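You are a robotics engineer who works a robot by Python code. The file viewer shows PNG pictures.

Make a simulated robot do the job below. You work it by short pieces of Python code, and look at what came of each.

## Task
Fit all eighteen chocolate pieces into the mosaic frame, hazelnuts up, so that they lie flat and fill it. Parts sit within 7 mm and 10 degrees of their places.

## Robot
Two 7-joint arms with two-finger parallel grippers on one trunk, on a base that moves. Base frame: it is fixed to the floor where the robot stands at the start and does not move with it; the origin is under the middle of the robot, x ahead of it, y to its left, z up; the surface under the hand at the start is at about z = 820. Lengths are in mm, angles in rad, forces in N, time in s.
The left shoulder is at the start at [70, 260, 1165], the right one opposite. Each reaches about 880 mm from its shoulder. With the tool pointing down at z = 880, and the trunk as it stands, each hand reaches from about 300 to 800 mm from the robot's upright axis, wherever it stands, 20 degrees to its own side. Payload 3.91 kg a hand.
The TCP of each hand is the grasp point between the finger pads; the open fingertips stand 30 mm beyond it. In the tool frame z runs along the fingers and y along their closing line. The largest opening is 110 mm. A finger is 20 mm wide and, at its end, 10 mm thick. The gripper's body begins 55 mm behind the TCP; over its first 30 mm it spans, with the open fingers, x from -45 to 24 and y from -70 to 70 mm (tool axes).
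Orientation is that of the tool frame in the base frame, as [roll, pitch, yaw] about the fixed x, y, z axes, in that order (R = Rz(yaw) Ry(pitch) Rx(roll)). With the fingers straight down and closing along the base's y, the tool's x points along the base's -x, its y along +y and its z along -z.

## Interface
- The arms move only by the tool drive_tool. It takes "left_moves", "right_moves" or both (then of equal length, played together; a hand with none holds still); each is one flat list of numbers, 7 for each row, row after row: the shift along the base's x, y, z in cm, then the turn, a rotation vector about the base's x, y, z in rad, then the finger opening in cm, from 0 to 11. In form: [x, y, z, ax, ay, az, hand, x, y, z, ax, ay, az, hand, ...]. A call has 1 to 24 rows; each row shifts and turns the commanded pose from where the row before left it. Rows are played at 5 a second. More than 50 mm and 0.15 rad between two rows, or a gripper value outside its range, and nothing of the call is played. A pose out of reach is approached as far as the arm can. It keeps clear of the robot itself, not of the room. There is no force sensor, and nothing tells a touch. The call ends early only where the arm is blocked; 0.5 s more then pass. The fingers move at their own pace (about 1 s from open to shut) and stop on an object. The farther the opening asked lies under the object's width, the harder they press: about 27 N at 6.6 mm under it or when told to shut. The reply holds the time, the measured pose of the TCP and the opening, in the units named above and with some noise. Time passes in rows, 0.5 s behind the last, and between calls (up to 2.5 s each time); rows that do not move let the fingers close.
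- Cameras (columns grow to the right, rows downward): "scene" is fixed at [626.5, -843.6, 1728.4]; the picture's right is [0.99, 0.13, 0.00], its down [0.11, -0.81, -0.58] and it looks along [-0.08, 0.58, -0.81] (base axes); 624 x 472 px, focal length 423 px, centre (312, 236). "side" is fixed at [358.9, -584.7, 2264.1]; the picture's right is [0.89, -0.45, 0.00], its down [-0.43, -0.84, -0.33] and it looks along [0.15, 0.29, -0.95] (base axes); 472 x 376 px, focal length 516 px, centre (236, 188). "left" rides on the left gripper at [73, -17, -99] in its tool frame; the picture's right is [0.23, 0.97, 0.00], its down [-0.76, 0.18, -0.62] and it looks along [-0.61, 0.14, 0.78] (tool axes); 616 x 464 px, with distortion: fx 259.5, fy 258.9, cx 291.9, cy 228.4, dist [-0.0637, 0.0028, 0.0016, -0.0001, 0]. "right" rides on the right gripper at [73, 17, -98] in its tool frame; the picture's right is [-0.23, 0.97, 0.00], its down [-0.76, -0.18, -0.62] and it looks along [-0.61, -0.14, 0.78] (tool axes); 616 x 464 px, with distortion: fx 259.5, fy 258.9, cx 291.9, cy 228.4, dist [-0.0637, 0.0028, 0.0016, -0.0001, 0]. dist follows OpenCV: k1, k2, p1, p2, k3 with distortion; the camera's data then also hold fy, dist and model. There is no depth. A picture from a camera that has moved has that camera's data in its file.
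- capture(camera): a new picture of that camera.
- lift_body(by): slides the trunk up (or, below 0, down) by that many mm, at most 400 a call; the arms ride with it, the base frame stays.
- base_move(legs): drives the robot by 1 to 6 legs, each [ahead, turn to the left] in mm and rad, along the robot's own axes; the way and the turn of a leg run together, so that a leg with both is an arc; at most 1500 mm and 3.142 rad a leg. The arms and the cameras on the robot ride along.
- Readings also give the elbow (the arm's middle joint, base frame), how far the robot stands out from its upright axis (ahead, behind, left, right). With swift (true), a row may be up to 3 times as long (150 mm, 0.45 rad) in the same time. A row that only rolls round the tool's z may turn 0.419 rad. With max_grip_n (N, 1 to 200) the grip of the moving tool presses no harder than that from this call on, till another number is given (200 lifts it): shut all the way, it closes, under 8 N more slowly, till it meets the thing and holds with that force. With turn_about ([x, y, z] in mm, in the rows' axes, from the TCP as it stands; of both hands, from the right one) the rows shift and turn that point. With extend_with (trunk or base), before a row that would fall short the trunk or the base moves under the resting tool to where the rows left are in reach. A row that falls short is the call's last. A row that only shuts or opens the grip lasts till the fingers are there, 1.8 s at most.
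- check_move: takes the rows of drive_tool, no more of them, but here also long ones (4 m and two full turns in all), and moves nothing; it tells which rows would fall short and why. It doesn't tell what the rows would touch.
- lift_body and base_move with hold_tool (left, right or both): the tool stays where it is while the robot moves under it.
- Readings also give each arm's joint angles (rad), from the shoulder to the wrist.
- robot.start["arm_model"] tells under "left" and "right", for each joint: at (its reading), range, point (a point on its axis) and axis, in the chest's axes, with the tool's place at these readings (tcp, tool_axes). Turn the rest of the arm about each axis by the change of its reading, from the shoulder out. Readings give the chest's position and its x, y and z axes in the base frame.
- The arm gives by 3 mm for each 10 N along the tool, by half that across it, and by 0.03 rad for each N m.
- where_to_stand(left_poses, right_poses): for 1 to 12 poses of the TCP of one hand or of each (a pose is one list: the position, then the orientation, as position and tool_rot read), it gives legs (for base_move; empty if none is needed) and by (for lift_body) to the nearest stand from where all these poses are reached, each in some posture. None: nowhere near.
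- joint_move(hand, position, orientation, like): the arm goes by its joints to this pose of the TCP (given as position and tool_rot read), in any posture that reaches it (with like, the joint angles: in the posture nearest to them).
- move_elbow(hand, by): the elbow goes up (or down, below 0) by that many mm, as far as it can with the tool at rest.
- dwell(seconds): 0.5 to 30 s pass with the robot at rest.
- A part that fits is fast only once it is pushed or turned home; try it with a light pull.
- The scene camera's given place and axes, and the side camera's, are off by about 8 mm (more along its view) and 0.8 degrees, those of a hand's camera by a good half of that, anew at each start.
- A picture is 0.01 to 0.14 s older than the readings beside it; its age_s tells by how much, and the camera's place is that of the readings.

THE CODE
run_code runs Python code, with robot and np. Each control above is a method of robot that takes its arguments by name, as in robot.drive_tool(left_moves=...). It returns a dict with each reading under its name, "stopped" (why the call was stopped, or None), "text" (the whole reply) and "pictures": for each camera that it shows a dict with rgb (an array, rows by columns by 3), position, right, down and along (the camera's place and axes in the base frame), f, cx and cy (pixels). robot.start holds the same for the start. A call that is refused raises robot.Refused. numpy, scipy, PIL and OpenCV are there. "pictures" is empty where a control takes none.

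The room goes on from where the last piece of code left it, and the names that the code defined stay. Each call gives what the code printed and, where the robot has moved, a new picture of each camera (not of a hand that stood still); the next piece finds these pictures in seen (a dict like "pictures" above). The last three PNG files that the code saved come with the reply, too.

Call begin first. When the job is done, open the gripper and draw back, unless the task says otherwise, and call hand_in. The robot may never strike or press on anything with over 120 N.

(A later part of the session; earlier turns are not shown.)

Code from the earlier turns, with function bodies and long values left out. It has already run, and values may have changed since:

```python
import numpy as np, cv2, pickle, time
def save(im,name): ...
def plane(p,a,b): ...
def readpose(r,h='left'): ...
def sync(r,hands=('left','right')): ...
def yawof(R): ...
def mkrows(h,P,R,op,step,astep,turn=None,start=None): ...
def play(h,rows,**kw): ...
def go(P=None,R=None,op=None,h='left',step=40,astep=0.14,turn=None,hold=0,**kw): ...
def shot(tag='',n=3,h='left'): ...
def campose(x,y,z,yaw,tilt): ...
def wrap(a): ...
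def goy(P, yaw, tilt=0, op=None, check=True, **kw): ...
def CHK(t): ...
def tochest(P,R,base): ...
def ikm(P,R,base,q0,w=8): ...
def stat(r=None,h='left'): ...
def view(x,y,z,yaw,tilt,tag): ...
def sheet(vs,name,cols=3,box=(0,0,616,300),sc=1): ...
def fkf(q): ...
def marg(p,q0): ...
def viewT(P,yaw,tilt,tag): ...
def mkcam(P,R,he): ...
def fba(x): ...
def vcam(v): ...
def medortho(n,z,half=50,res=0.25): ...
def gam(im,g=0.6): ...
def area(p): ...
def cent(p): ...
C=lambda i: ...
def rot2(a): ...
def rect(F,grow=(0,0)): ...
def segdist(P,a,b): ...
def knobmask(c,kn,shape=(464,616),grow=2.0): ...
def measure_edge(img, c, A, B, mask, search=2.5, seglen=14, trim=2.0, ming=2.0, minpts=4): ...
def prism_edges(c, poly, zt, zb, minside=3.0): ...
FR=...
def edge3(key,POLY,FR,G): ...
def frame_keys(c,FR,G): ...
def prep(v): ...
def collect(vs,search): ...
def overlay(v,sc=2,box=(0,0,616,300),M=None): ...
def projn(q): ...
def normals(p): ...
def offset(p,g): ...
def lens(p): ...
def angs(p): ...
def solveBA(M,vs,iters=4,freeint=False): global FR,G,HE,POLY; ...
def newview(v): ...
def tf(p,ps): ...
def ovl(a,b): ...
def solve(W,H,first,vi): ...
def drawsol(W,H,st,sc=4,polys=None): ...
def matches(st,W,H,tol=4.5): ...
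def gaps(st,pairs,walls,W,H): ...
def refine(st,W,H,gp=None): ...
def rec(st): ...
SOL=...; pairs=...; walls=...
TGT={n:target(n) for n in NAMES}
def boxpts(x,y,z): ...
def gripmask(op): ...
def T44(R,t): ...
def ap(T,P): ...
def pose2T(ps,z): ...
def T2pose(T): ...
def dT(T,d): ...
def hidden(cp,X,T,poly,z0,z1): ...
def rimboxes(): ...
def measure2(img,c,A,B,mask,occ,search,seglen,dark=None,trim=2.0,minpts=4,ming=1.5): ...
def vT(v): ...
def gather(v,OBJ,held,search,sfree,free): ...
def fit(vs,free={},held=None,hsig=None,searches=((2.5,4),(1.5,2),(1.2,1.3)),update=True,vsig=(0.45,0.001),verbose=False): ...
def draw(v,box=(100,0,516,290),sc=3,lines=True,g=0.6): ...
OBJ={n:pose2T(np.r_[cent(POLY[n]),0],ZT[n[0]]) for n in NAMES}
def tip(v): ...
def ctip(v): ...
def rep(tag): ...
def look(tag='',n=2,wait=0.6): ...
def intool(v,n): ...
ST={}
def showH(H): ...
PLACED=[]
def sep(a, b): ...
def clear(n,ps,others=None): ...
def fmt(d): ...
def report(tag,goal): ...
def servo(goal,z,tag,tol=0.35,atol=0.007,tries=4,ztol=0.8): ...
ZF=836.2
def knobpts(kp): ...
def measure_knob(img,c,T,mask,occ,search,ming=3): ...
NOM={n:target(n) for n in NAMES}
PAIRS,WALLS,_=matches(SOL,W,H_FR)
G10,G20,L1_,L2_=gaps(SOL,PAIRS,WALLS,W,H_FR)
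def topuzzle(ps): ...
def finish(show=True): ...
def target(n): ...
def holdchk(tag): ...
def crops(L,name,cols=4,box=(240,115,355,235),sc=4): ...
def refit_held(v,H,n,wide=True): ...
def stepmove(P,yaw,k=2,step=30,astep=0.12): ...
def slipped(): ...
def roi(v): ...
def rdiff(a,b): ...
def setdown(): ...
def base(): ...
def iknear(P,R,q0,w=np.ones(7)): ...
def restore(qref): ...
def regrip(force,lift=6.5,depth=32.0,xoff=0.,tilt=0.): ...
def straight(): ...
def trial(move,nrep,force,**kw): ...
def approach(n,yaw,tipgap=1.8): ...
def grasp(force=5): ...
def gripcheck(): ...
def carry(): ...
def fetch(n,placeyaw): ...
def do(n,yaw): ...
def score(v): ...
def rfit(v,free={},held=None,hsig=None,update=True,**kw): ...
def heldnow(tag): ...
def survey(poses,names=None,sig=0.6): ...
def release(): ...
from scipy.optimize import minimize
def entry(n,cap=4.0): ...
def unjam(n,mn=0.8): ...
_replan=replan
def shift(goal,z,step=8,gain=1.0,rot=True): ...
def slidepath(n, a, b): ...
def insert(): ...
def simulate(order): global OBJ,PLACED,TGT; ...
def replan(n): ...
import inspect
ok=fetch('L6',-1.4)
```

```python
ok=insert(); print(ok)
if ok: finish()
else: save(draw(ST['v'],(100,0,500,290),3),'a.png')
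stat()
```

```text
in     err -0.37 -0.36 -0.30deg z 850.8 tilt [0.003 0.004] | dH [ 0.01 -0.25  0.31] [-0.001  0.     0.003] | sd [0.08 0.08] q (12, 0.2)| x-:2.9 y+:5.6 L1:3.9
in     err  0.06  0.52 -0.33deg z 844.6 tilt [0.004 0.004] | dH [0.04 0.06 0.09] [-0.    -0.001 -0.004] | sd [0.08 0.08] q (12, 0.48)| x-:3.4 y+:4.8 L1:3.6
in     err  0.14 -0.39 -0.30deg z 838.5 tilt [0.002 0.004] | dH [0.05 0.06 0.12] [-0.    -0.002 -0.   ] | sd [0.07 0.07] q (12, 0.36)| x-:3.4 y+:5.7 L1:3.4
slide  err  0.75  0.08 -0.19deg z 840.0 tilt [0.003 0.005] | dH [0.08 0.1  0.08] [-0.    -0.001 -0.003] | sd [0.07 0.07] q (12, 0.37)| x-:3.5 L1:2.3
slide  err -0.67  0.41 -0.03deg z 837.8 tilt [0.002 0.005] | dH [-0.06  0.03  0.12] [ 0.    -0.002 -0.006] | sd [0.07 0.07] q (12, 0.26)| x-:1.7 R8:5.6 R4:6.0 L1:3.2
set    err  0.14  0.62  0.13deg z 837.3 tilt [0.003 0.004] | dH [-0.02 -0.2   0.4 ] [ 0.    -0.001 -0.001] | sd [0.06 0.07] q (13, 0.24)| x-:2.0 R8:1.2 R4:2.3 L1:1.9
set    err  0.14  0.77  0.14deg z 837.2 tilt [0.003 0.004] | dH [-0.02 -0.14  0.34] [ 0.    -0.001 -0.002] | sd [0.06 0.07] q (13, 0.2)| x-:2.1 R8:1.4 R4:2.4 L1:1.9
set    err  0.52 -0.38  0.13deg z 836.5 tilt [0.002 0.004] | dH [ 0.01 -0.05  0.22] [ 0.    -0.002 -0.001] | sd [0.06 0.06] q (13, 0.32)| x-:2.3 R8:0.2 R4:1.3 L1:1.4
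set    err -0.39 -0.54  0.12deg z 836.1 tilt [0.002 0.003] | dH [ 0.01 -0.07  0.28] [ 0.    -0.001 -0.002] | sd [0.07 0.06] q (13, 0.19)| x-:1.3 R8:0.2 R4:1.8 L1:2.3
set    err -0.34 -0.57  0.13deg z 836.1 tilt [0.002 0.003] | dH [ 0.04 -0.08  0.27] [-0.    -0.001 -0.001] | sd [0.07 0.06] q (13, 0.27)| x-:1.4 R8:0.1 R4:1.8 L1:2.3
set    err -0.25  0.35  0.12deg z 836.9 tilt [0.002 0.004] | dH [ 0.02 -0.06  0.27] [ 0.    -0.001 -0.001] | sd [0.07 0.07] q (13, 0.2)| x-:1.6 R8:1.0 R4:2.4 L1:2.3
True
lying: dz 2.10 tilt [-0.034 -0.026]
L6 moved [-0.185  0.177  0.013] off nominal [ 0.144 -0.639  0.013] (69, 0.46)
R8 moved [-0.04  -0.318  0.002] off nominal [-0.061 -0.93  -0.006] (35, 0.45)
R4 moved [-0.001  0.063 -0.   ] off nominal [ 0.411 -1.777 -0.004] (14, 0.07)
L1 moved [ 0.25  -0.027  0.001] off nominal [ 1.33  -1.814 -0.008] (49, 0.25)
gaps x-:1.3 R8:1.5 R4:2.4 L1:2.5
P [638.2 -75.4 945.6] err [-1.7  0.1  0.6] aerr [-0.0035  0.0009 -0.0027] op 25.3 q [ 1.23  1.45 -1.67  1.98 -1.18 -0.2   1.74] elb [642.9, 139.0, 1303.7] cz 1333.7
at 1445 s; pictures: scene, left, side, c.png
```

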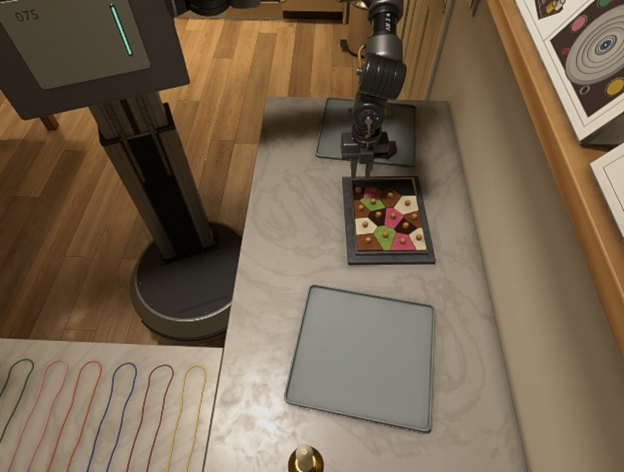

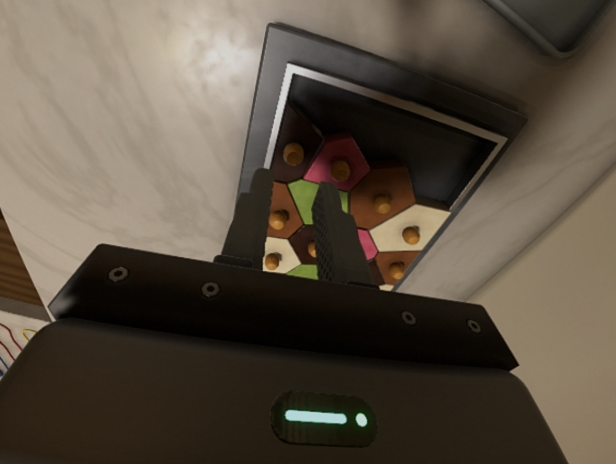

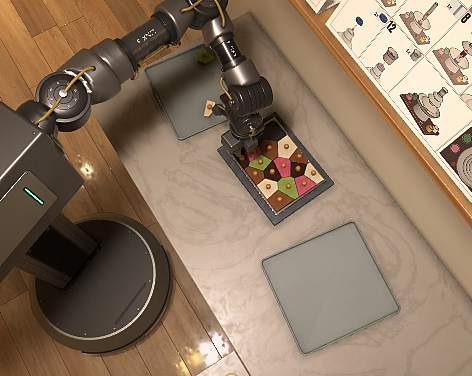

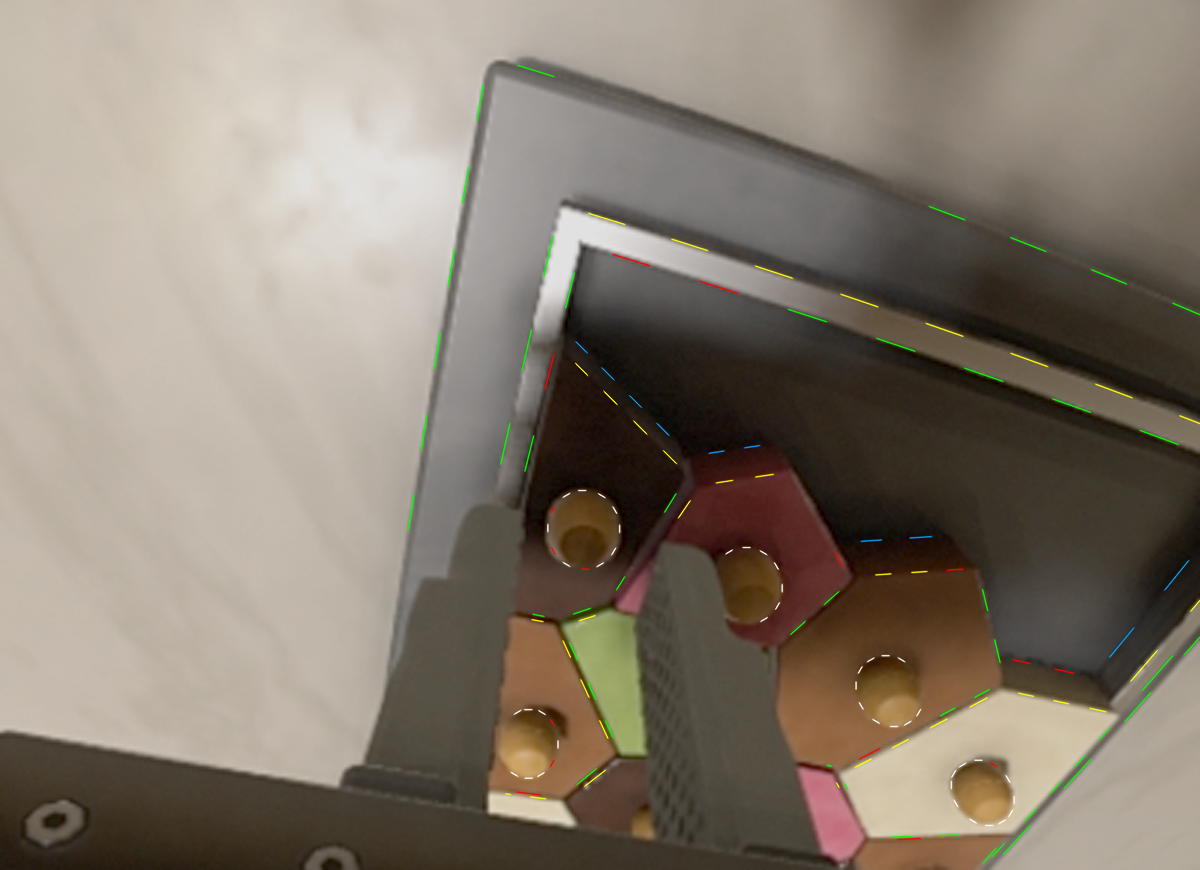

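```python
vs=survey([([680,-70,945],-0.5,0.1),([700,-80,945],-1.6,0.1),([680,-60,945],-2.9,0.15),([700,-50,945],-4.2,0.15)])
for n in ['L5','L3','L8']:
    print(n,NOM[n].round(2),TGT[n].round(2),fmt(clear(n,TGT[n])))
ims=[draw(v,(100,0,500,290),1.5) for v in vs]
print([type(i) for i in ims],[getattr(i,'shape',None) for i in ims])
save(np.vstack([np.hstack(ims[:2]),np.hstack(ims[2:])]),'a.png')
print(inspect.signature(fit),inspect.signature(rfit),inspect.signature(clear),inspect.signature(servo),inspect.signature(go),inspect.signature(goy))
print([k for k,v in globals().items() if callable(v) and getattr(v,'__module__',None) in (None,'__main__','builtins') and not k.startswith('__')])
stat()
```

```text
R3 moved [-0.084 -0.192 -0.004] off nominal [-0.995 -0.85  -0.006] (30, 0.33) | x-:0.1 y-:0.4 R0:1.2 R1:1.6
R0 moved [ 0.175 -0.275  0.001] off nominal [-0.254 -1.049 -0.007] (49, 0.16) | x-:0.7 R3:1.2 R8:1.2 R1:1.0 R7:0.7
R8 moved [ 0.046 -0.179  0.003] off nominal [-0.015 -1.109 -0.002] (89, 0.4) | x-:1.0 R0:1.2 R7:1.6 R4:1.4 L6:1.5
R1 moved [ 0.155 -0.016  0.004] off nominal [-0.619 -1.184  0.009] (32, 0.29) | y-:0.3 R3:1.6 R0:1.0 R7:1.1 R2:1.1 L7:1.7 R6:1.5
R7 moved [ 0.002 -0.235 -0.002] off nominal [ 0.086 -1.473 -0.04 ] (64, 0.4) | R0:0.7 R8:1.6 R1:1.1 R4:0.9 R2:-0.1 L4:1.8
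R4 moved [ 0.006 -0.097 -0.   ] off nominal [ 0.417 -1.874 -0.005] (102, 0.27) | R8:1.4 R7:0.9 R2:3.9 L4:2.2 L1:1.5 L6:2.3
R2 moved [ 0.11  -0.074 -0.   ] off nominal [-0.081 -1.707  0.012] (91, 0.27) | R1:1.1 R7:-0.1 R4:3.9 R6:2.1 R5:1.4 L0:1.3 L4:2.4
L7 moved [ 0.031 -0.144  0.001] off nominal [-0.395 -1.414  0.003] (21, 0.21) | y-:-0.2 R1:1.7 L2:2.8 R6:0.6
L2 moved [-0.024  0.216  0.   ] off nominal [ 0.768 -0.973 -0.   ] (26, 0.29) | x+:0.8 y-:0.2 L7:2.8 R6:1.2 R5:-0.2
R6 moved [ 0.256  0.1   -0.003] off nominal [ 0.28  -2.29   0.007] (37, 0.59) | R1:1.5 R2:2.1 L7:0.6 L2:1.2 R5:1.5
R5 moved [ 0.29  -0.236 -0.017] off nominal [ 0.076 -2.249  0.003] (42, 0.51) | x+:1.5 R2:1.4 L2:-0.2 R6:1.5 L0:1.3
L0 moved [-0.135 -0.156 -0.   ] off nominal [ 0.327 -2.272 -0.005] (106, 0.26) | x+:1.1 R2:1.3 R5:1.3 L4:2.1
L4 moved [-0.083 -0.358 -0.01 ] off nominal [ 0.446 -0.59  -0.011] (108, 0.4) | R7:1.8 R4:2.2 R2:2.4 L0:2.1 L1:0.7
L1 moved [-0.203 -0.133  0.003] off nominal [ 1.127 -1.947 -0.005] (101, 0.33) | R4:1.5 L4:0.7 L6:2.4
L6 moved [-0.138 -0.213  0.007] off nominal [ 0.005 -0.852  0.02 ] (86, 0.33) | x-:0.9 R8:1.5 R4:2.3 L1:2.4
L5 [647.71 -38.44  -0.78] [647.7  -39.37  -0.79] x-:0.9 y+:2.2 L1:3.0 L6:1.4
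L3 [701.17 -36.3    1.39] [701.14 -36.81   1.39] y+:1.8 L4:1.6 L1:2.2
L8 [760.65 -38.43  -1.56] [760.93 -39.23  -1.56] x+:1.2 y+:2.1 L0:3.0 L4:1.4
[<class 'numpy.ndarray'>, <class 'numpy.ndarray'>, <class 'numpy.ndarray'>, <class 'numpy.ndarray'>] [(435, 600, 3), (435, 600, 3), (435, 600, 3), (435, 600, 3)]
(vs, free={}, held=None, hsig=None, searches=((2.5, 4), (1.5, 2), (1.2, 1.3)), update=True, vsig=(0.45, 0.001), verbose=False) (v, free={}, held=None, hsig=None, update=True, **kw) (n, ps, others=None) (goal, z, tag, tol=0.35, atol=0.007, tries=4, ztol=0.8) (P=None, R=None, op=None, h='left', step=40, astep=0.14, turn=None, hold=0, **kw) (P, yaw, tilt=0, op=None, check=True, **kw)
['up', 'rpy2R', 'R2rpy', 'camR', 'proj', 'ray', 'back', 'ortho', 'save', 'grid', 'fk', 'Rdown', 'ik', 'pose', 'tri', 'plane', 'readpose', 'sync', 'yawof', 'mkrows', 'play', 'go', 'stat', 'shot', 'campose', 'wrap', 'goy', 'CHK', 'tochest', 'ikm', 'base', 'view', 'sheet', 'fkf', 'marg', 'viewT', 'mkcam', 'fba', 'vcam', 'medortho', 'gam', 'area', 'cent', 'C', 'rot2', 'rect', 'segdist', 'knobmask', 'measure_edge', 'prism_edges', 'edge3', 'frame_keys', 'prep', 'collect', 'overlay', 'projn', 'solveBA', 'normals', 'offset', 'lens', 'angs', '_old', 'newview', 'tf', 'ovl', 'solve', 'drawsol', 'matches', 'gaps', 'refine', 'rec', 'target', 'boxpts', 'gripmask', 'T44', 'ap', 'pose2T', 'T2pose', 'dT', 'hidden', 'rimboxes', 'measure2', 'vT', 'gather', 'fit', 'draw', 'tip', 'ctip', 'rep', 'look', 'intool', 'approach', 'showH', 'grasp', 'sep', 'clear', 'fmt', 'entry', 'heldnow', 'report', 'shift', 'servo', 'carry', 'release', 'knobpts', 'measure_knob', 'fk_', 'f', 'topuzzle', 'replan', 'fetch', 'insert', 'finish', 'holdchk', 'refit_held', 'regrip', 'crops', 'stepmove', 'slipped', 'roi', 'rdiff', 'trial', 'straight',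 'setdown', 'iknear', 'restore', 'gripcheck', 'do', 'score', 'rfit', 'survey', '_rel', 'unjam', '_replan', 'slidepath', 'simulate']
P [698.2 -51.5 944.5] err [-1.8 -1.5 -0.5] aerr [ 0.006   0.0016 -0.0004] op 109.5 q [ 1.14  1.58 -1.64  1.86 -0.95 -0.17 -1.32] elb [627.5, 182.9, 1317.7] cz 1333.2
at 1457 s; pictures: scene, left, side, a.png
```

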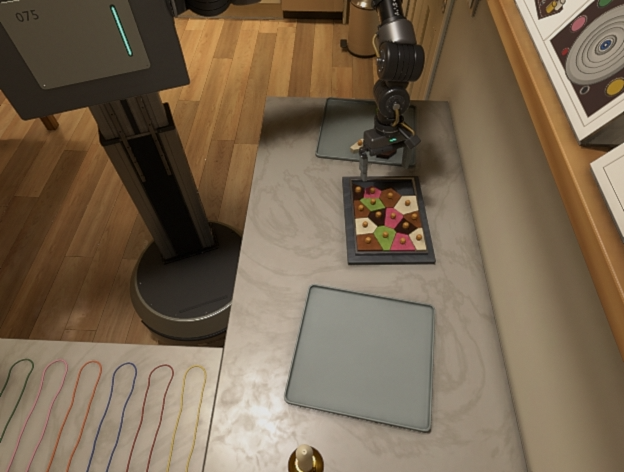

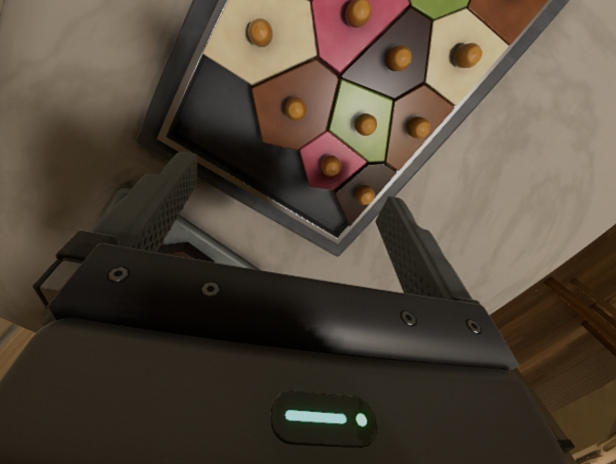

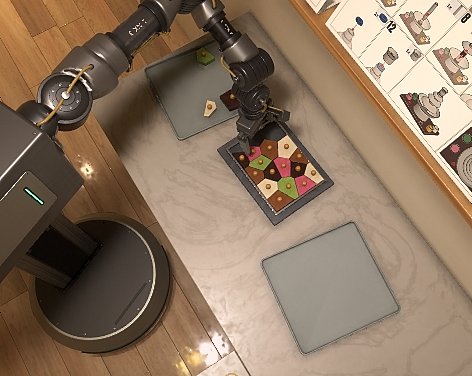

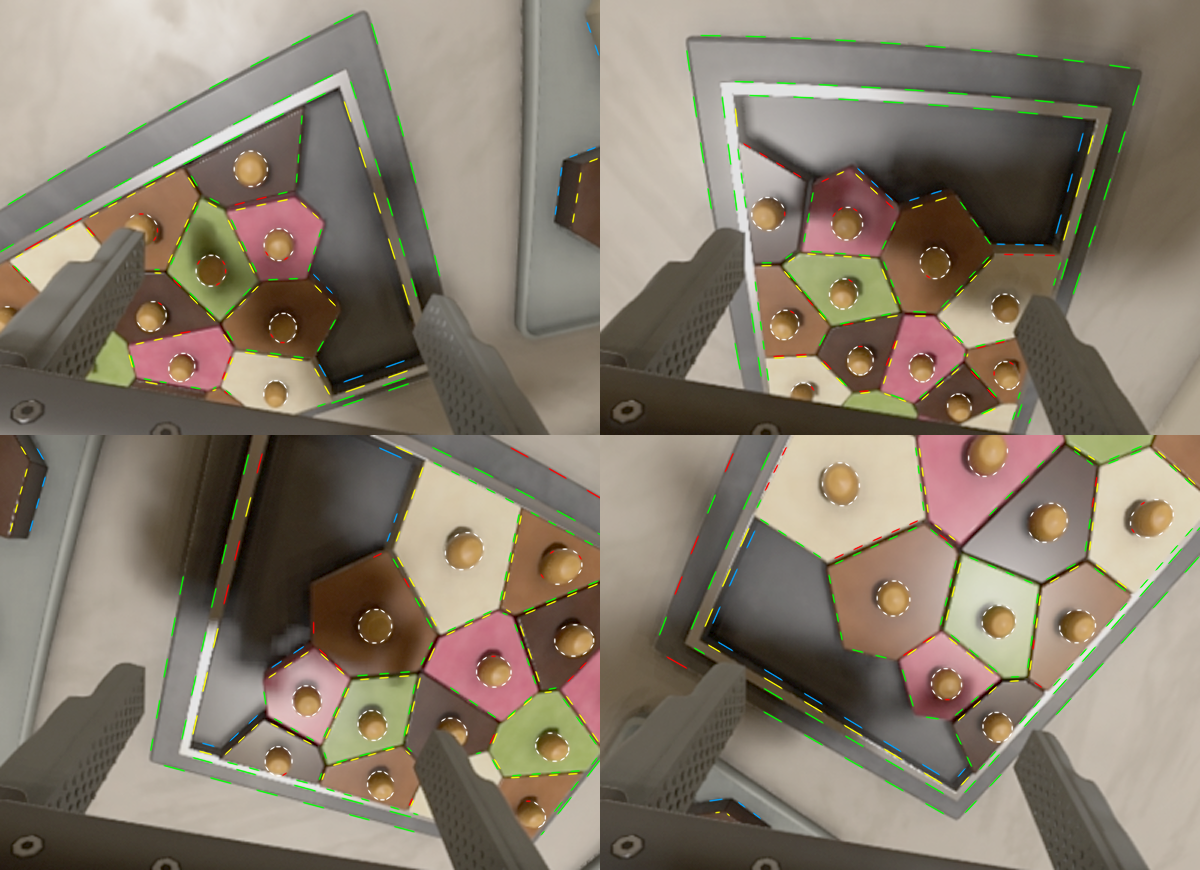

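```python
WALLS=('x-','x+','y-','y+')
_entry1=entry
def entryA(n,cap=4.2):
    def f(x):
        c=np.array([v for k,v in clear(n,TGT[n]+np.r_[x,0]).items() if k not in WALLS]+[cap]);return np.log(np.exp(-c*4).sum())/4+0.01*x@x
    o=minimize(f,np.zeros(2),method='Nelder-Mead',options=dict(initial_simplex=np.r_[np.zeros((1,2)),np.eye(2)*1.0],xatol=.02,fatol=.002))
    return TGT[n]+np.r_[o.x,0]
def entryB(n,bias=2.2):
    def f(x):
        c=np.array([v-(bias if k in WALLS else 0) for k,v in clear(n,TGT[n]+x*[1,1,1/30.]).items()]+[1.5]);return np.log(np.exp(-c*4).sum())/4+0.01*x[:2]@x[:2]+0.3*x[2]**2
    o=minimize(f,np.zeros(3),method='Nelder-Mead',options=dict(initial_simplex=np.r_[np.zeros((1,3)),np.eye(3)*1.0],xatol=.02,fatol=.002))
    return TGT[n]+o.x*[1,1,1/30.]
bak={n:OBJ[n].copy() for n in ['L5','L3','L8']};pl=list(PLACED)
for n in ['L5','L3','L8']:
    A=entryA(n);B=entryB(n);E=_entry1(n)
    print(n,'plain',(E-TGT[n]).round(2),fmt(clear(n,E)))
    print('   A',(A-TGT[n]).round(2),fmt(clear(n,A)))
    print('   B',(B-TGT[n]).round(3),fmt(clear(n,B)))
    OBJ[n]=pose2T(TGT[n],ZF) if len(inspect.signature(pose2T).parameters)>1 else pose2T(TGT[n]);PLACED.append(n)
PLACED[:]=pl
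for n in bak: OBJ[n]=bak[n]
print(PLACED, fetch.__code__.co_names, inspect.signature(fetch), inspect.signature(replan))
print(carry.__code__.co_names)
```

```text
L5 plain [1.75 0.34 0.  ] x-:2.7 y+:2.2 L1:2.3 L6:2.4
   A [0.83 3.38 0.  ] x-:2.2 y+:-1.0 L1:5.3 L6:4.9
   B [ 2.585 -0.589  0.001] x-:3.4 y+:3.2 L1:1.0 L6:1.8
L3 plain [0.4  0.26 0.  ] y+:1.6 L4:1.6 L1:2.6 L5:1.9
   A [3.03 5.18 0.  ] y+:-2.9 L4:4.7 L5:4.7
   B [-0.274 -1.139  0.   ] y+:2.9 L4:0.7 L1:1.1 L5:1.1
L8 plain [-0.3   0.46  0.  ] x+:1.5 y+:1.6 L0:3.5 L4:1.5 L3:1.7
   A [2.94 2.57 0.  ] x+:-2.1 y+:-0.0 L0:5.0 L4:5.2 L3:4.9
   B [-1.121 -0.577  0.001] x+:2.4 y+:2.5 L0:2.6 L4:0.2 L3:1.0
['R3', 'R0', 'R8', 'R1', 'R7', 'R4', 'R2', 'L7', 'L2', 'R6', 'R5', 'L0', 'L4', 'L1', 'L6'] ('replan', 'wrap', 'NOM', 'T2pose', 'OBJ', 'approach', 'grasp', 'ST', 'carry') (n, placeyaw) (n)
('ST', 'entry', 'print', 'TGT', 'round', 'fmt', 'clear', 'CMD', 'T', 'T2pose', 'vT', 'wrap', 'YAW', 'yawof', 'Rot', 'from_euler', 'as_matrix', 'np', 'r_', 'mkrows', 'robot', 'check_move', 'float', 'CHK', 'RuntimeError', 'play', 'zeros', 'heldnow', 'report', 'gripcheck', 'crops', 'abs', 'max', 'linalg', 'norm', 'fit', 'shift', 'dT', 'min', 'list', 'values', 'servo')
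at 1457 s; pictures: none, as the robot has not moved
```

```python
_clear=clear;_carry=carry
def clearN(n,ps,others=None): return {k:v for k,v in _clear(n,ps,others).items() if k not in WALLS}
def carry(*a,**k):
    global clear
    clear=clearN
    try: return _carry(*a,**k)
    finally: clear=_clear
entry=entryA
def chk(lim=1.0,alim=0.035):
    if np.abs(ST['dH'][:3]).max()>lim or np.abs(ST['dH'][3:]).max()>alim: raise RuntimeError('the piece moved in the hand')
def stage1():
    n=ST['n'];A=ST['goal']
    shift(A,850.5,step=3,gain=0.7);v,T=heldnow('A');report('A',A);chk()
    for k in range(2):
        if T[2,3]>851.3 or T[2,3]<849.2:
            z0=T[2,3];shift(A,850.3,step=2,gain=0.7);v,T=heldnow('A');report('A',A);chk()
    if T[2,3]>851.6: raise RuntimeError('not down beside the neighbours')
def stage2(B,need=2.0,tries=6):
    n=ST['n']
    for k in range(tries):
        shift(B,850.0 if abs(ST['T'][2,3]-850)>0.7 else None,step=2,gain=0.7);v,T=heldnow('B');e=report('B',B);chk()
        c=_clear(n,T2pose(T));w=min([x for q,x in c.items() if q in WALLS]+[9])
        if w>need and np.linalg.norm(e[:2])<0.9 and abs(e[2])<0.012: return True
    return False
def stage3(B):
    n=ST['n']
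    for z in (845,839.5):
        shift(B if z>840 else (B+TGT[n])/2,z,step=2.5,gain=0.7);v,T=heldnow('in');report('in',B);chk()
        if T[2,3]>z+1.8: raise RuntimeError('held up on the way down')
    shift(TGT[n],837.4,step=2,gain=0.7)
    for k in range(7):
        v,T=heldnow('set');e=report('set',TGT[n]);chk()
        if np.linalg.norm(e[:2])<0.4+0.07*k and abs(e[2])<0.011 and T[2,3]<837.2: return True
        shift(TGT[n],836.5 if T[2,3]>837.2 else 836.7 if T[2,3]<836.4 else None,gain=0.7)
    return False
goy([690,-20,960],-2.4,0.0)
ok=fetch('L5',-1.5); print(ok)
save(draw(ST['v'],(100,0,500,290),3),'a.png')
print(ST['goal'],TGT['L5'],entryB('L5'))
stat()
```

```text
Traceback (most recent call last):
  File "code82", line 37, in <module>
    ok=fetch('L5',-1.5); print(ok)
  File "code73", line 2, in replan
    def replan(n): _replan(n,0.65);unjam(n,0.7)
                   ~~~~~~~^^^^^^^^
ValueError: not enough values to unpack (expected 4, got 2)
at 1460 s; pictures: scene, left, side
```

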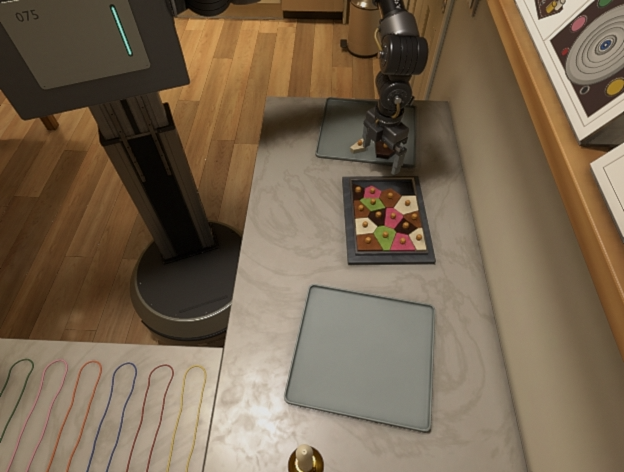

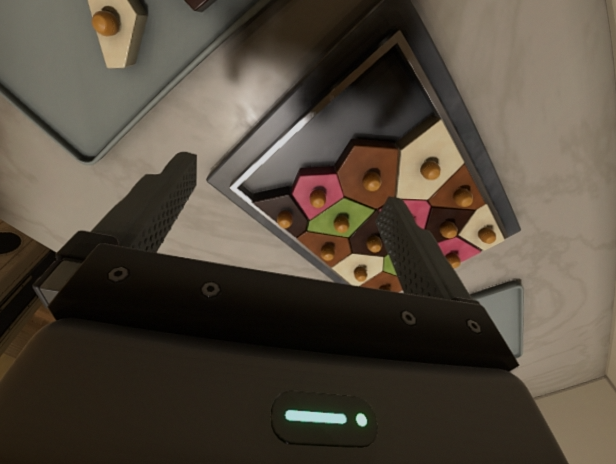

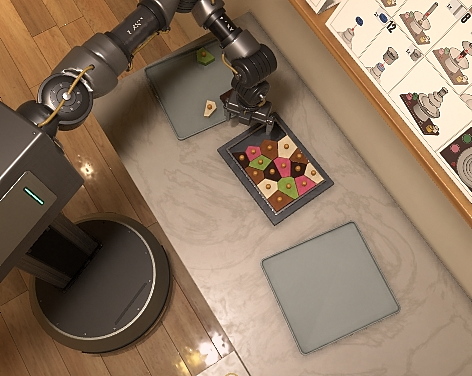

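```python
import dis,types
def names(c):
    s=set(i.argval for i in dis.get_instructions(c) if i.opname=='LOAD_GLOBAL')
    for k in c.co_consts:
        if isinstance(k,types.CodeType): s|=names(k)
    return s
print(names(_replan.__code__))
for k,v in list(globals().items()):
    if isinstance(v,types.FunctionType):
        u=names(v.__code__)&{'A','B','E','pl','bak','ims','vs','n','ok','chk','f','names','k','v'}
        if u: print(k,u)
import traceback
try: _replan('L5',0.65)
except Exception as e:
    tb=e.__traceback__
    while tb: print(tb.tb_frame.f_code.co_name,tb.tb_frame.f_code.co_filename,tb.tb_lineno,list(tb.tb_frame.f_locals));tb=tb.tb_next
```

```text
{'WALLS', 'zip', 'L1_', 'G20', 'fmt', 'L2_', 'np', 'PLACED', 'NAMES', 'least_squares', 'G10', 'T2pose', 'PAIRS', 'FR', 'clear', 'gaps', 'NOM', 'TGT', 'OBJ', 'print', 'len', 'topuzzle'}
stage1 {'chk'}
stage2 {'chk'}
stage3 {'chk'}
names {'names'}
<module> code83 13 ['robot', 'np', '__builtins__', 'seen', 'cv2', 'json', 'os', 'time', 'Image', 's', 'k', 'v', 'c', 'p', 'up', 'lib', '__warningregistry__', 'pickle', 'Rot', 'rpy2R', 'R2rpy', 'camR', 'proj', 'ray', 'back', 'ortho', 'save', 'grid', 'B', 'a', 'b', 'lib2', 'least_squares', 'AM', 'fk', 'Rdown', 'ik', 'h', 'pts', 'xy', 'out', 'cz', 'yaw', 'q', 'pose', 'rs', 'r', 'P', 'Rs', 'i', 'c2', 'tri', 'sc', 'sd', 'plane', 'n1', 'd1', 'n2', 'd2', 'y', 'rp', 'z', 'lib3', 'CMD', 'LAST', 'readpose', 'sync', 'yawof', 'mkrows', 'play', 'go', 'stat', 'VIEWS', 'shot', 'R', 'CAMT', 'campose', 'wrap', 'YAW', 'goy', 'rows', 't', 'CHK', 'rg', 'tochest', 'ikm', 'rng', 'base', 'sols', 'q0', 'm', 'sdn', 'A', 'x', 'view', 'sheet', 'n0', 'fkf', '_a', '_K', '_K2', '_at', '_p', '_tcp', '_T', 'marg', 'dz', 'D', 'row', 'psi', 'viewT', 'raw', 'OBS', 'l', 'NAMES', 'ct', 'cr', 'T0', 'R0',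 'Rt', 'Pt', 'K0', 'vids', 'INT', 'mkcam', 'fba', 'OB', 'x0', 'o', 'HE', 'KN', 'n', 'dv', 'j', 'uv', 'vcam', 'GM', 'medortho', 'warnings', 'gam', 'pre', 'fn', 'ims', 'im', 'PX', 'area', 'cent', 'POLY', 'C', 'lib4', 'map_coordinates', 'gaussian_filter1d', 'lil_matrix', 'rot2', 'rect', 'segdist', 'knobmask', 'measure_edge', 'prism_edges', 'FR', 'G', 'GK', 'edge3', 'frame_keys', 'prep', 'collect', 'overlay', 'M', 'projn', 'solveBA', 'G2', 'srch', 'r_', 'sd_', 'normals', 'offset', 'lens', 'angs', 'g', 'inspect', 'POLY0', '_old', 'newview', 'LOC', 'CELL', 'SM', 'tf', 'ovl', 'solve', 'RES', 'W', 'H', 'drawsol', 'matches', 'gaps', 'refine', 'st0', 'SOLS', 'rec', 'SOL', 'pairs', 'walls', 'free', 'g1', 'g2', 'l1', 'l2', 'target', 'TGT', 'v30', 'v15', 'TS', 'd', 'lib5', 'BODY', 'boxpts', 'gripmask', 'T44', 'ap', 'pose2T', 'T2pose', 'dT', 'KNOB', 'hidden', 'rimboxes', 'measure2', 'COL', 'PC', 'vT', 'gather', 'fit', 'draw', 'TH', 'ZT', 'OBJ', 'tip', 'ctip', 'rep', 'lib6', 'look', 'S2', 'intool', 'ST', 'approach', 'showH', 'grasp', 'vat', 'kd', 'X', 'nr', 'st', 'ln', 'no', 'Xw', 'tn', 'ci', 'O_', '_', 'BIAS', 'lib7', 'PLACED', 'ZF', 'sep', 'clear', 'fmt', 'entry', 'heldnow', 'report', 'shift', 'servo', 'carry', 'goal', 'T', 'release', 'vs', 'FV', 'gm', 'img', 'mask', 'key', 'o_', 'sg', 'u', 'br', 'lab', 'kk', 'G_', 'rb', 'lib8', 'KP', 'knobpts', 'KPTS', 'KDIR', 'measure_knob', 'it', 'KM', 'fk_', 'nm', 'L', 'f', 'OB_', 'lib9', 'H_FR', 'NOM', 'PAIRS', 'WALLS', 'G10', 'G20', 'L1_', 'L2_', 'topuzzle', 'replan', 'fetch', 'insert', 'finish', 'pp', 'V', 'best', 'sft', 'nz', 'Rg', 'foot', 'holdchk', 'x1', 'pr', 'refit_held', 'Hn', 'regrip', 'crops', 'LOG', 'stepmove', 't0', 'slipped', 'roi', 'rdiff', 'trial', 'straight', 'ev', 'setdown', 'iknear', 'q1', 'ax', 'restore', 'lib10', 'gripcheck',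 'ok', 'do', 'lib11', 'score', 'rfit', 'survey', 'T_', '_rel', 'minimize', 'unjam', '_replan', 'slidepath', 'io', 'contextlib', 'simulate', '_entry1', 'entryA', 'entryB', 'bak', 'pl', 'E', '_clear', '_carry', 'clearN', 'chk', 'stage1', 'stage2', 'stage3', 'dis', 'types', 'names', 'traceback', 'e', 'tb']
replan <string> 8 ['n', 'snug', 'fx', 'rem', 's1']
at 1460 s; pictures: none, as the robot has not moved
```

```python
for nm in ['lib9','lib7']:
    s_=globals()[nm]
    for ln_ in s_.splitlines():
        if 'WALLS' in ln_ or 'G20' in ln_: print(nm,ln_)
print(len(walls),walls[:3],len(pairs),len(PAIRS),pairs is PAIRS,len(G20),len(L2_))
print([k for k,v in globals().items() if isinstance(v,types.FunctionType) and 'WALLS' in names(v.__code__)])
```

```text
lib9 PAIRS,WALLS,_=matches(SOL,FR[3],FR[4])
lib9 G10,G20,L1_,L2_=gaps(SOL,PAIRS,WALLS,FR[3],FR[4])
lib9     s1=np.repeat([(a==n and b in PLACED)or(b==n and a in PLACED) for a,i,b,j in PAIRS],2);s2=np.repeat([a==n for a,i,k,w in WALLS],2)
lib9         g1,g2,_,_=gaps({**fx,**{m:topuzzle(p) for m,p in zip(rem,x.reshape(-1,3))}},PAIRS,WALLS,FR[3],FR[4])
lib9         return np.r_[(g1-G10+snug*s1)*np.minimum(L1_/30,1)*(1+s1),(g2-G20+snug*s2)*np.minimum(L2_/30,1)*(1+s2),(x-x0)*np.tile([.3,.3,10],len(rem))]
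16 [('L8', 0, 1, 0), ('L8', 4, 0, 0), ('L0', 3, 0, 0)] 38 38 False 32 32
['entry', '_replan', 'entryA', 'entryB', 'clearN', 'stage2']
at 1460 s; pictures: none, as the robot has not moved
```

```python
_p_,WALLS,_=matches(SOL,FR[3],FR[4])
_g=gaps(SOL,PAIRS,WALLS,FR[3],FR[4])
print(_p_==PAIRS,len(WALLS),np.abs(_g[0]-G10).max(),np.abs(_g[1]-G20).max())
assert _p_==PAIRS and np.abs(_g[1]-G20).max()<0.3
RIM=('x-','x+','y-','y+')
def entryA(n,cap=4.2):
    def f(x):
        c=np.array([v for k,v in _clear(n,TGT[n]+np.r_[x,0]).items() if k not in RIM]+[cap]);return np.log(np.exp(-c*4).sum())/4+0.01*x@x
    o=minimize(f,np.zeros(2),method='Nelder-Mead',options=dict(initial_simplex=np.r_[np.zeros((1,2)),np.eye(2)*1.0],xatol=.02,fatol=.002))
    return TGT[n]+np.r_[o.x,0]
def entryB(n,bias=2.2):
    def f(x):
        c=np.array([v-(bias if k in RIM else 0) for k,v in _clear(n,TGT[n]+x*[1,1,1/30.]).items()]+[1.5]);return np.log(np.exp(-c*4).sum())/4+0.01*x[:2]@x[:2]+0.3*x[2]**2
    o=minimize(f,np.zeros(3),method='Nelder-Mead',options=dict(initial_simplex=np.r_[np.zeros((1,3)),np.eye(3)*1.0],xatol=.02,fatol=.002))
    return TGT[n]+o.x*[1,1,1/30.]
def clearN(n,ps,others=None): return {k:v for k,v in _clear(n,ps,others).items() if k not in RIM}
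def stage2(B,need=2.0,tries=6):
    n=ST['n']
    for k in range(tries):
        shift(B,850.0 if abs(ST['T'][2,3]-850)>0.7 else None,step=2,gain=0.7);v,T=heldnow('B');e=report('B',B);chk()
        c=_clear(n,T2pose(T));w=min([x for q,x in c.items() if q in RIM]+[9])
        if w>need and np.linalg.norm(e[:2])<0.9 and abs(e[2])<0.012: return True
    return False
entry=entryA
ok=fetch('L5',-1.5); print(ok)
save(draw(ST['v'],(100,0,500,290),3),'a.png')
print(ST['goal'],TGT['L5'],entryB('L5'))
stat()
```

```text
True 16 0.0 0.0
target-nominal [-0.153 -0.874  0.003] x-:0.8 y+:2.1 L1:3.1 L6:1.5
pre err [ 2.99  1.52 -2.46] piece moved [-0.14 -0.03] (30, 0.67)
nut foot in tool [ 0.6   0.69 31.44] (26, 0.84)
in hand: op 14.0 foot [ 0.42  0.39 31.66] tilt [0.004 0.002] change [-0.126 -0.081 -0.005 -0.001 -0.003 -0.009] sd [0.108 0.088 0.174 0.003 0.003 0.004] (33, 0.57) bottom z 829.8
entry offset [0.825 3.307 0.   ] L1:5.3 L6:4.9
Traceback (most recent call last):
  File "code85", line 25, in <module>
    ok=fetch('L5',-1.5); print(ok)
  File "code82", line 6, in carry
    try: return _carry(*a,**k)
                ~~~~~~^^^^^^^^
RuntimeError: opening 0.0: the piece is gone
at 1475 s; pictures: scene, left, side
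```

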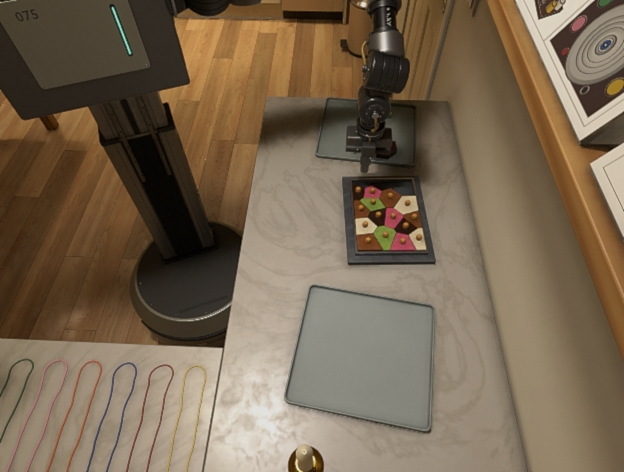

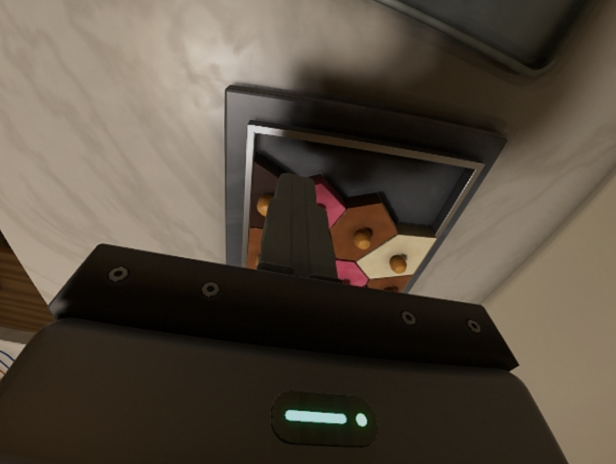

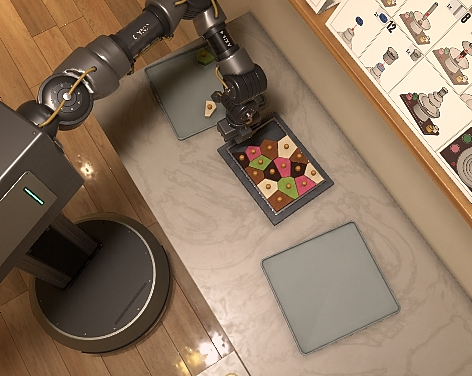

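```python
print(T2pose(OBJ['L5']),OBJ['L5'][:3,3], {k:(v if np.size(v)<8 else type(v)) for k,v in ST.items() if k not in ('v',)})
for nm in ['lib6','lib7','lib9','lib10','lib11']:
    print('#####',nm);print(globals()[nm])
```

```text
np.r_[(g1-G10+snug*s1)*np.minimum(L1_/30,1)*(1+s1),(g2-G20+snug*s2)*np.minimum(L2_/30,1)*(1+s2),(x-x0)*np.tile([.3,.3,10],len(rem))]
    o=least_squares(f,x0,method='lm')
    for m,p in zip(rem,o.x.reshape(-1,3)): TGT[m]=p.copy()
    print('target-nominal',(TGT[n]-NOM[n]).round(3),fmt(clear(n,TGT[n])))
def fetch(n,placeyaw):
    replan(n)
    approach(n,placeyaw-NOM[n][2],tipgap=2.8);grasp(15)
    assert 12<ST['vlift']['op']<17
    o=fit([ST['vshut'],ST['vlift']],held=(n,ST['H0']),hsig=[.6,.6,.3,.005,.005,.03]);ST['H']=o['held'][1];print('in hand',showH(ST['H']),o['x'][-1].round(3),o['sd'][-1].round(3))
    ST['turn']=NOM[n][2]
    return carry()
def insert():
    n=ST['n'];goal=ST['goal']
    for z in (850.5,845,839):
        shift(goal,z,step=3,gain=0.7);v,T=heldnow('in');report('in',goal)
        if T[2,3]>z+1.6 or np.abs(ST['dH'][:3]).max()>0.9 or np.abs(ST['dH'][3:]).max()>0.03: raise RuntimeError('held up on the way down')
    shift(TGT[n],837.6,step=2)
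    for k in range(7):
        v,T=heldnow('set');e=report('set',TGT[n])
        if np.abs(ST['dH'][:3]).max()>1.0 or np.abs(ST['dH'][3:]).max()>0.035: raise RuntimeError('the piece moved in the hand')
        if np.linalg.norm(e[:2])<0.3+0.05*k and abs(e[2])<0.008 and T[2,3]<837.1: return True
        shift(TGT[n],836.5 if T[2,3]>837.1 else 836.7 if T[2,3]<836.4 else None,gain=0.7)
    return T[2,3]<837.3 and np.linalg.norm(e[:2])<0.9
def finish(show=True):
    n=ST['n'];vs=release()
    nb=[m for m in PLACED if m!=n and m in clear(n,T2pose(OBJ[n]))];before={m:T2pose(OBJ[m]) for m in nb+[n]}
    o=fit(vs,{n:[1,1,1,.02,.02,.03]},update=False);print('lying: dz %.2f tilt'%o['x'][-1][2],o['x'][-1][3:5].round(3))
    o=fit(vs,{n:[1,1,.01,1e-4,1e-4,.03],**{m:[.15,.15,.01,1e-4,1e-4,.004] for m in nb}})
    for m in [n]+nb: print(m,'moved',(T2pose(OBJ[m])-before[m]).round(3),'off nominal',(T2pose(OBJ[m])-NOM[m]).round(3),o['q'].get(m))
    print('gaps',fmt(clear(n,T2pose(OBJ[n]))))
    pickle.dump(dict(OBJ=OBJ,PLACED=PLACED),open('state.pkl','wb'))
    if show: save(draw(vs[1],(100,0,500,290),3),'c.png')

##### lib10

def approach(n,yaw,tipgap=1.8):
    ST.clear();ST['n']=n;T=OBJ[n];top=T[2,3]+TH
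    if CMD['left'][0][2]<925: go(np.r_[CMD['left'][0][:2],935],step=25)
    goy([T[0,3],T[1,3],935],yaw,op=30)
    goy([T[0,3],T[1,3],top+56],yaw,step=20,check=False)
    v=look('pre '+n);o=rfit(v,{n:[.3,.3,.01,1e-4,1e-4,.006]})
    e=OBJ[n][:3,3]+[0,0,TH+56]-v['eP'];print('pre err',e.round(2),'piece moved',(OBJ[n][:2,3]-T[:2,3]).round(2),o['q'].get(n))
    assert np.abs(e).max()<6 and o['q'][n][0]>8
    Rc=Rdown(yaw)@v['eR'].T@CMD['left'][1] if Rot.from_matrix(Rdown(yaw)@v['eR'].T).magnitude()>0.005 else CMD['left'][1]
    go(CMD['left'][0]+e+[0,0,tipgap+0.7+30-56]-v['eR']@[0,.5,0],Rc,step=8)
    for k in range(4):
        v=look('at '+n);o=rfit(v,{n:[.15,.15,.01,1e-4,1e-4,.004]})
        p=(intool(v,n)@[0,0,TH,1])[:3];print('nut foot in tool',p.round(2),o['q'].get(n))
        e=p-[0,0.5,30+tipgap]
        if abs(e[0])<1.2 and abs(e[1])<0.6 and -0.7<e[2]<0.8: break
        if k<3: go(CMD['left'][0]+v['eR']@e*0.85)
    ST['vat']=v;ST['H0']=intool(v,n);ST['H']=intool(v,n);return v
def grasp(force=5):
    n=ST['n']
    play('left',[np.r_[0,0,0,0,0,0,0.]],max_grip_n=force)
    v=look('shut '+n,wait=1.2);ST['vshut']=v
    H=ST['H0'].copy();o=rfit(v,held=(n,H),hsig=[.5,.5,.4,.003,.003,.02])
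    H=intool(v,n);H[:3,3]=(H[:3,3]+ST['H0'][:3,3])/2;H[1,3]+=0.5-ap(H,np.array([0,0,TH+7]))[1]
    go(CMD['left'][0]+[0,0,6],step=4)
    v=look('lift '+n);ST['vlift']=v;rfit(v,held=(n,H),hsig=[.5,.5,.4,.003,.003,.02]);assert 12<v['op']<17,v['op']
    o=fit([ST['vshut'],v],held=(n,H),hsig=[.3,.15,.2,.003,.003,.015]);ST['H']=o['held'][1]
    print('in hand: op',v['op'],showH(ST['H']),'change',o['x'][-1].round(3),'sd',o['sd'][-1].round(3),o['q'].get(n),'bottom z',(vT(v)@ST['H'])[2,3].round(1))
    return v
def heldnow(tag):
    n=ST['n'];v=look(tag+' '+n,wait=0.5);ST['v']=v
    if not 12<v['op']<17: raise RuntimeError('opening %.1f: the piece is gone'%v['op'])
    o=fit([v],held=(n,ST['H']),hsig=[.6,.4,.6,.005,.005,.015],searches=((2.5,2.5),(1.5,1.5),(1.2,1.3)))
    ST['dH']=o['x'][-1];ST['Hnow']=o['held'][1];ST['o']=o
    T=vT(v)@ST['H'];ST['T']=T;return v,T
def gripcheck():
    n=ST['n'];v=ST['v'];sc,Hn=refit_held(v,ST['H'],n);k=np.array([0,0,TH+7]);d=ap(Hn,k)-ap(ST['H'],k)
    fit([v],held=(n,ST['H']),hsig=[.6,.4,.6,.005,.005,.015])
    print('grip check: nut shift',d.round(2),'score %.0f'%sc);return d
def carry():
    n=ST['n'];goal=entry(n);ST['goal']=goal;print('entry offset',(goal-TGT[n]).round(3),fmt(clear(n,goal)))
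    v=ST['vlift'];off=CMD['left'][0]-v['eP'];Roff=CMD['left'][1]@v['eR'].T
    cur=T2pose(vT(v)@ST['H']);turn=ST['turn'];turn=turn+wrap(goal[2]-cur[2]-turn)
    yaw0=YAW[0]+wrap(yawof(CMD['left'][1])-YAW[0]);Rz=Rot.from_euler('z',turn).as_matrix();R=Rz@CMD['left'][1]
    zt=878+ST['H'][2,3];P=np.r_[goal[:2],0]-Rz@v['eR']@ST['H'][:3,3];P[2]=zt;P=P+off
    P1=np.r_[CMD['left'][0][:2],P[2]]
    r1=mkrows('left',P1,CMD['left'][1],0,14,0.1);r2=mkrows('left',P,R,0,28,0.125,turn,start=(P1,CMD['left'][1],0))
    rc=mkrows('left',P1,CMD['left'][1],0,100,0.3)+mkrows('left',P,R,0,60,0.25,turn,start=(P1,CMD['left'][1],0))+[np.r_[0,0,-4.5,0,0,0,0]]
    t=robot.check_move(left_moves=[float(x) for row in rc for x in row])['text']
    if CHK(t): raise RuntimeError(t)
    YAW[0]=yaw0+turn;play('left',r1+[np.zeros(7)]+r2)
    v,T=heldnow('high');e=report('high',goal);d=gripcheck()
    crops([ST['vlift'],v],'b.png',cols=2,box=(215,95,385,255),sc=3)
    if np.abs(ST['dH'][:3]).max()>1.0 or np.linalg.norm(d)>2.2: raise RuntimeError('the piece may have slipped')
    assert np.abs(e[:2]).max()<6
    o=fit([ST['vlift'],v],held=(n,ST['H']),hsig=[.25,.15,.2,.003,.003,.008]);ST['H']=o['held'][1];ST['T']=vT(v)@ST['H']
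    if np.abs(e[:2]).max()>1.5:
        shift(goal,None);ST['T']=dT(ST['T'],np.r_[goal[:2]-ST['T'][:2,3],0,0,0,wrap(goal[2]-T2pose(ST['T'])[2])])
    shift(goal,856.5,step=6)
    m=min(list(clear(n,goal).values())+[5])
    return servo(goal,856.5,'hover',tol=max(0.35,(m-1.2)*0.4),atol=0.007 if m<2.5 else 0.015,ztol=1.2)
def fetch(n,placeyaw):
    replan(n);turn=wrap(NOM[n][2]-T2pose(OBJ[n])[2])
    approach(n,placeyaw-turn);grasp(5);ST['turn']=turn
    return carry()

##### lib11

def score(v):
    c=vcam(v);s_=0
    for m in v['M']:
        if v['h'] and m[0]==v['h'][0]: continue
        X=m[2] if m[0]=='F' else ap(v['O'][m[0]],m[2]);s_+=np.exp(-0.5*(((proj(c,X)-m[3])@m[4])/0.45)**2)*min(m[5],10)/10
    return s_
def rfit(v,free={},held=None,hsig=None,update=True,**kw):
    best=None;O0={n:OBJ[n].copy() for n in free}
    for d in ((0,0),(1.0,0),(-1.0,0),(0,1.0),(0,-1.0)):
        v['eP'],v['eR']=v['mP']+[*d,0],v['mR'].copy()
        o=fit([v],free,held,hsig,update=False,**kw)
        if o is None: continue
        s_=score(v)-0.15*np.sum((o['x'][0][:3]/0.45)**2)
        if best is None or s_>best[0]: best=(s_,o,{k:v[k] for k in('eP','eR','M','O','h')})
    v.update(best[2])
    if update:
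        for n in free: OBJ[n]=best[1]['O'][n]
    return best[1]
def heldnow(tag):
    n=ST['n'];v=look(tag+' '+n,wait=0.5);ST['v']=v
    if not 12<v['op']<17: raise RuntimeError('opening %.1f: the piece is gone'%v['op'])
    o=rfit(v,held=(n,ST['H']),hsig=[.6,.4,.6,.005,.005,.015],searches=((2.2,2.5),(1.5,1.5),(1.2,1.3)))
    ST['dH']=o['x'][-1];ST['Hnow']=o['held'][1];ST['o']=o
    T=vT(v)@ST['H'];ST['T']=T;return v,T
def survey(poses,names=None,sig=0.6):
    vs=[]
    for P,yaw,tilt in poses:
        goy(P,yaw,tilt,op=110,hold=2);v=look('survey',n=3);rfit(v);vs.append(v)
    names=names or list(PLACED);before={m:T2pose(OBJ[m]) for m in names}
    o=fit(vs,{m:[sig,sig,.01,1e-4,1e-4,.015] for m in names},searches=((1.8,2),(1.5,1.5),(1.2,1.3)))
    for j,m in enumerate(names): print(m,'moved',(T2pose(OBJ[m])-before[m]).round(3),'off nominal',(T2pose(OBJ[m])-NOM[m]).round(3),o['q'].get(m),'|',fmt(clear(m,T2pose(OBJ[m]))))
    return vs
at 1475 s; pictures: none, as the robot has not moved
```

```python
old=dict(ST);T_old=OBJ['L5'].copy()
print(T2pose(T_old), [old[k]['op'] for k in ('vat','vshut','vlift')],[old[k]['eP'].round(2) for k in ('vat','vshut','vlift')])
crops([old['vat'],old['vshut'],old['vlift']],'b.png',cols=3,box=(215,95,385,255),sc=3)
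goy([T_old[0,3],T_old[1,3]-10,940],-0.72,op=60)
v=look('L5 again',n=3)
o=rfit(v,{'L5':[2,2,.01,1e-4,1e-4,.06]},update=False,searches=((5,6),(2.5,3),(1.5,1.5),(1.2,1.3)))
print(T2pose(o['O']['L5'])-T2pose(T_old),o['q'])
save(draw(v,(100,0,500,290),3),'a.png')
stat()
```

```text
[628.61775823 121.93153266   0.00185266] [30.5, 14.0, 14.0] [array([628.61, 120.98, 872.74]), array([628.45, 121.14, 873.19]), array([628.85, 121.3 , 878.35])]
[0.32282925 0.40690482 0.10309728] {'F': (7, 0.25), 'L3': (33, 0.19), 'L5': (27, 0.33), 'L6': (5, 0.65), 'L8': (11, 0.26)}
P [626.5 112.3 942.6] err [-2.1  0.4  2.6] aerr [-0.0007 -0.0047 -0.0046] op 59.7 q [ 1.01  1.89 -1.8   2.06 -0.8  -0.18  1.99] elb [566.3, 266.6, 1373.8] cz 1329.9
at 1478 s; pictures: scene, left, side, b.png, a.png
```

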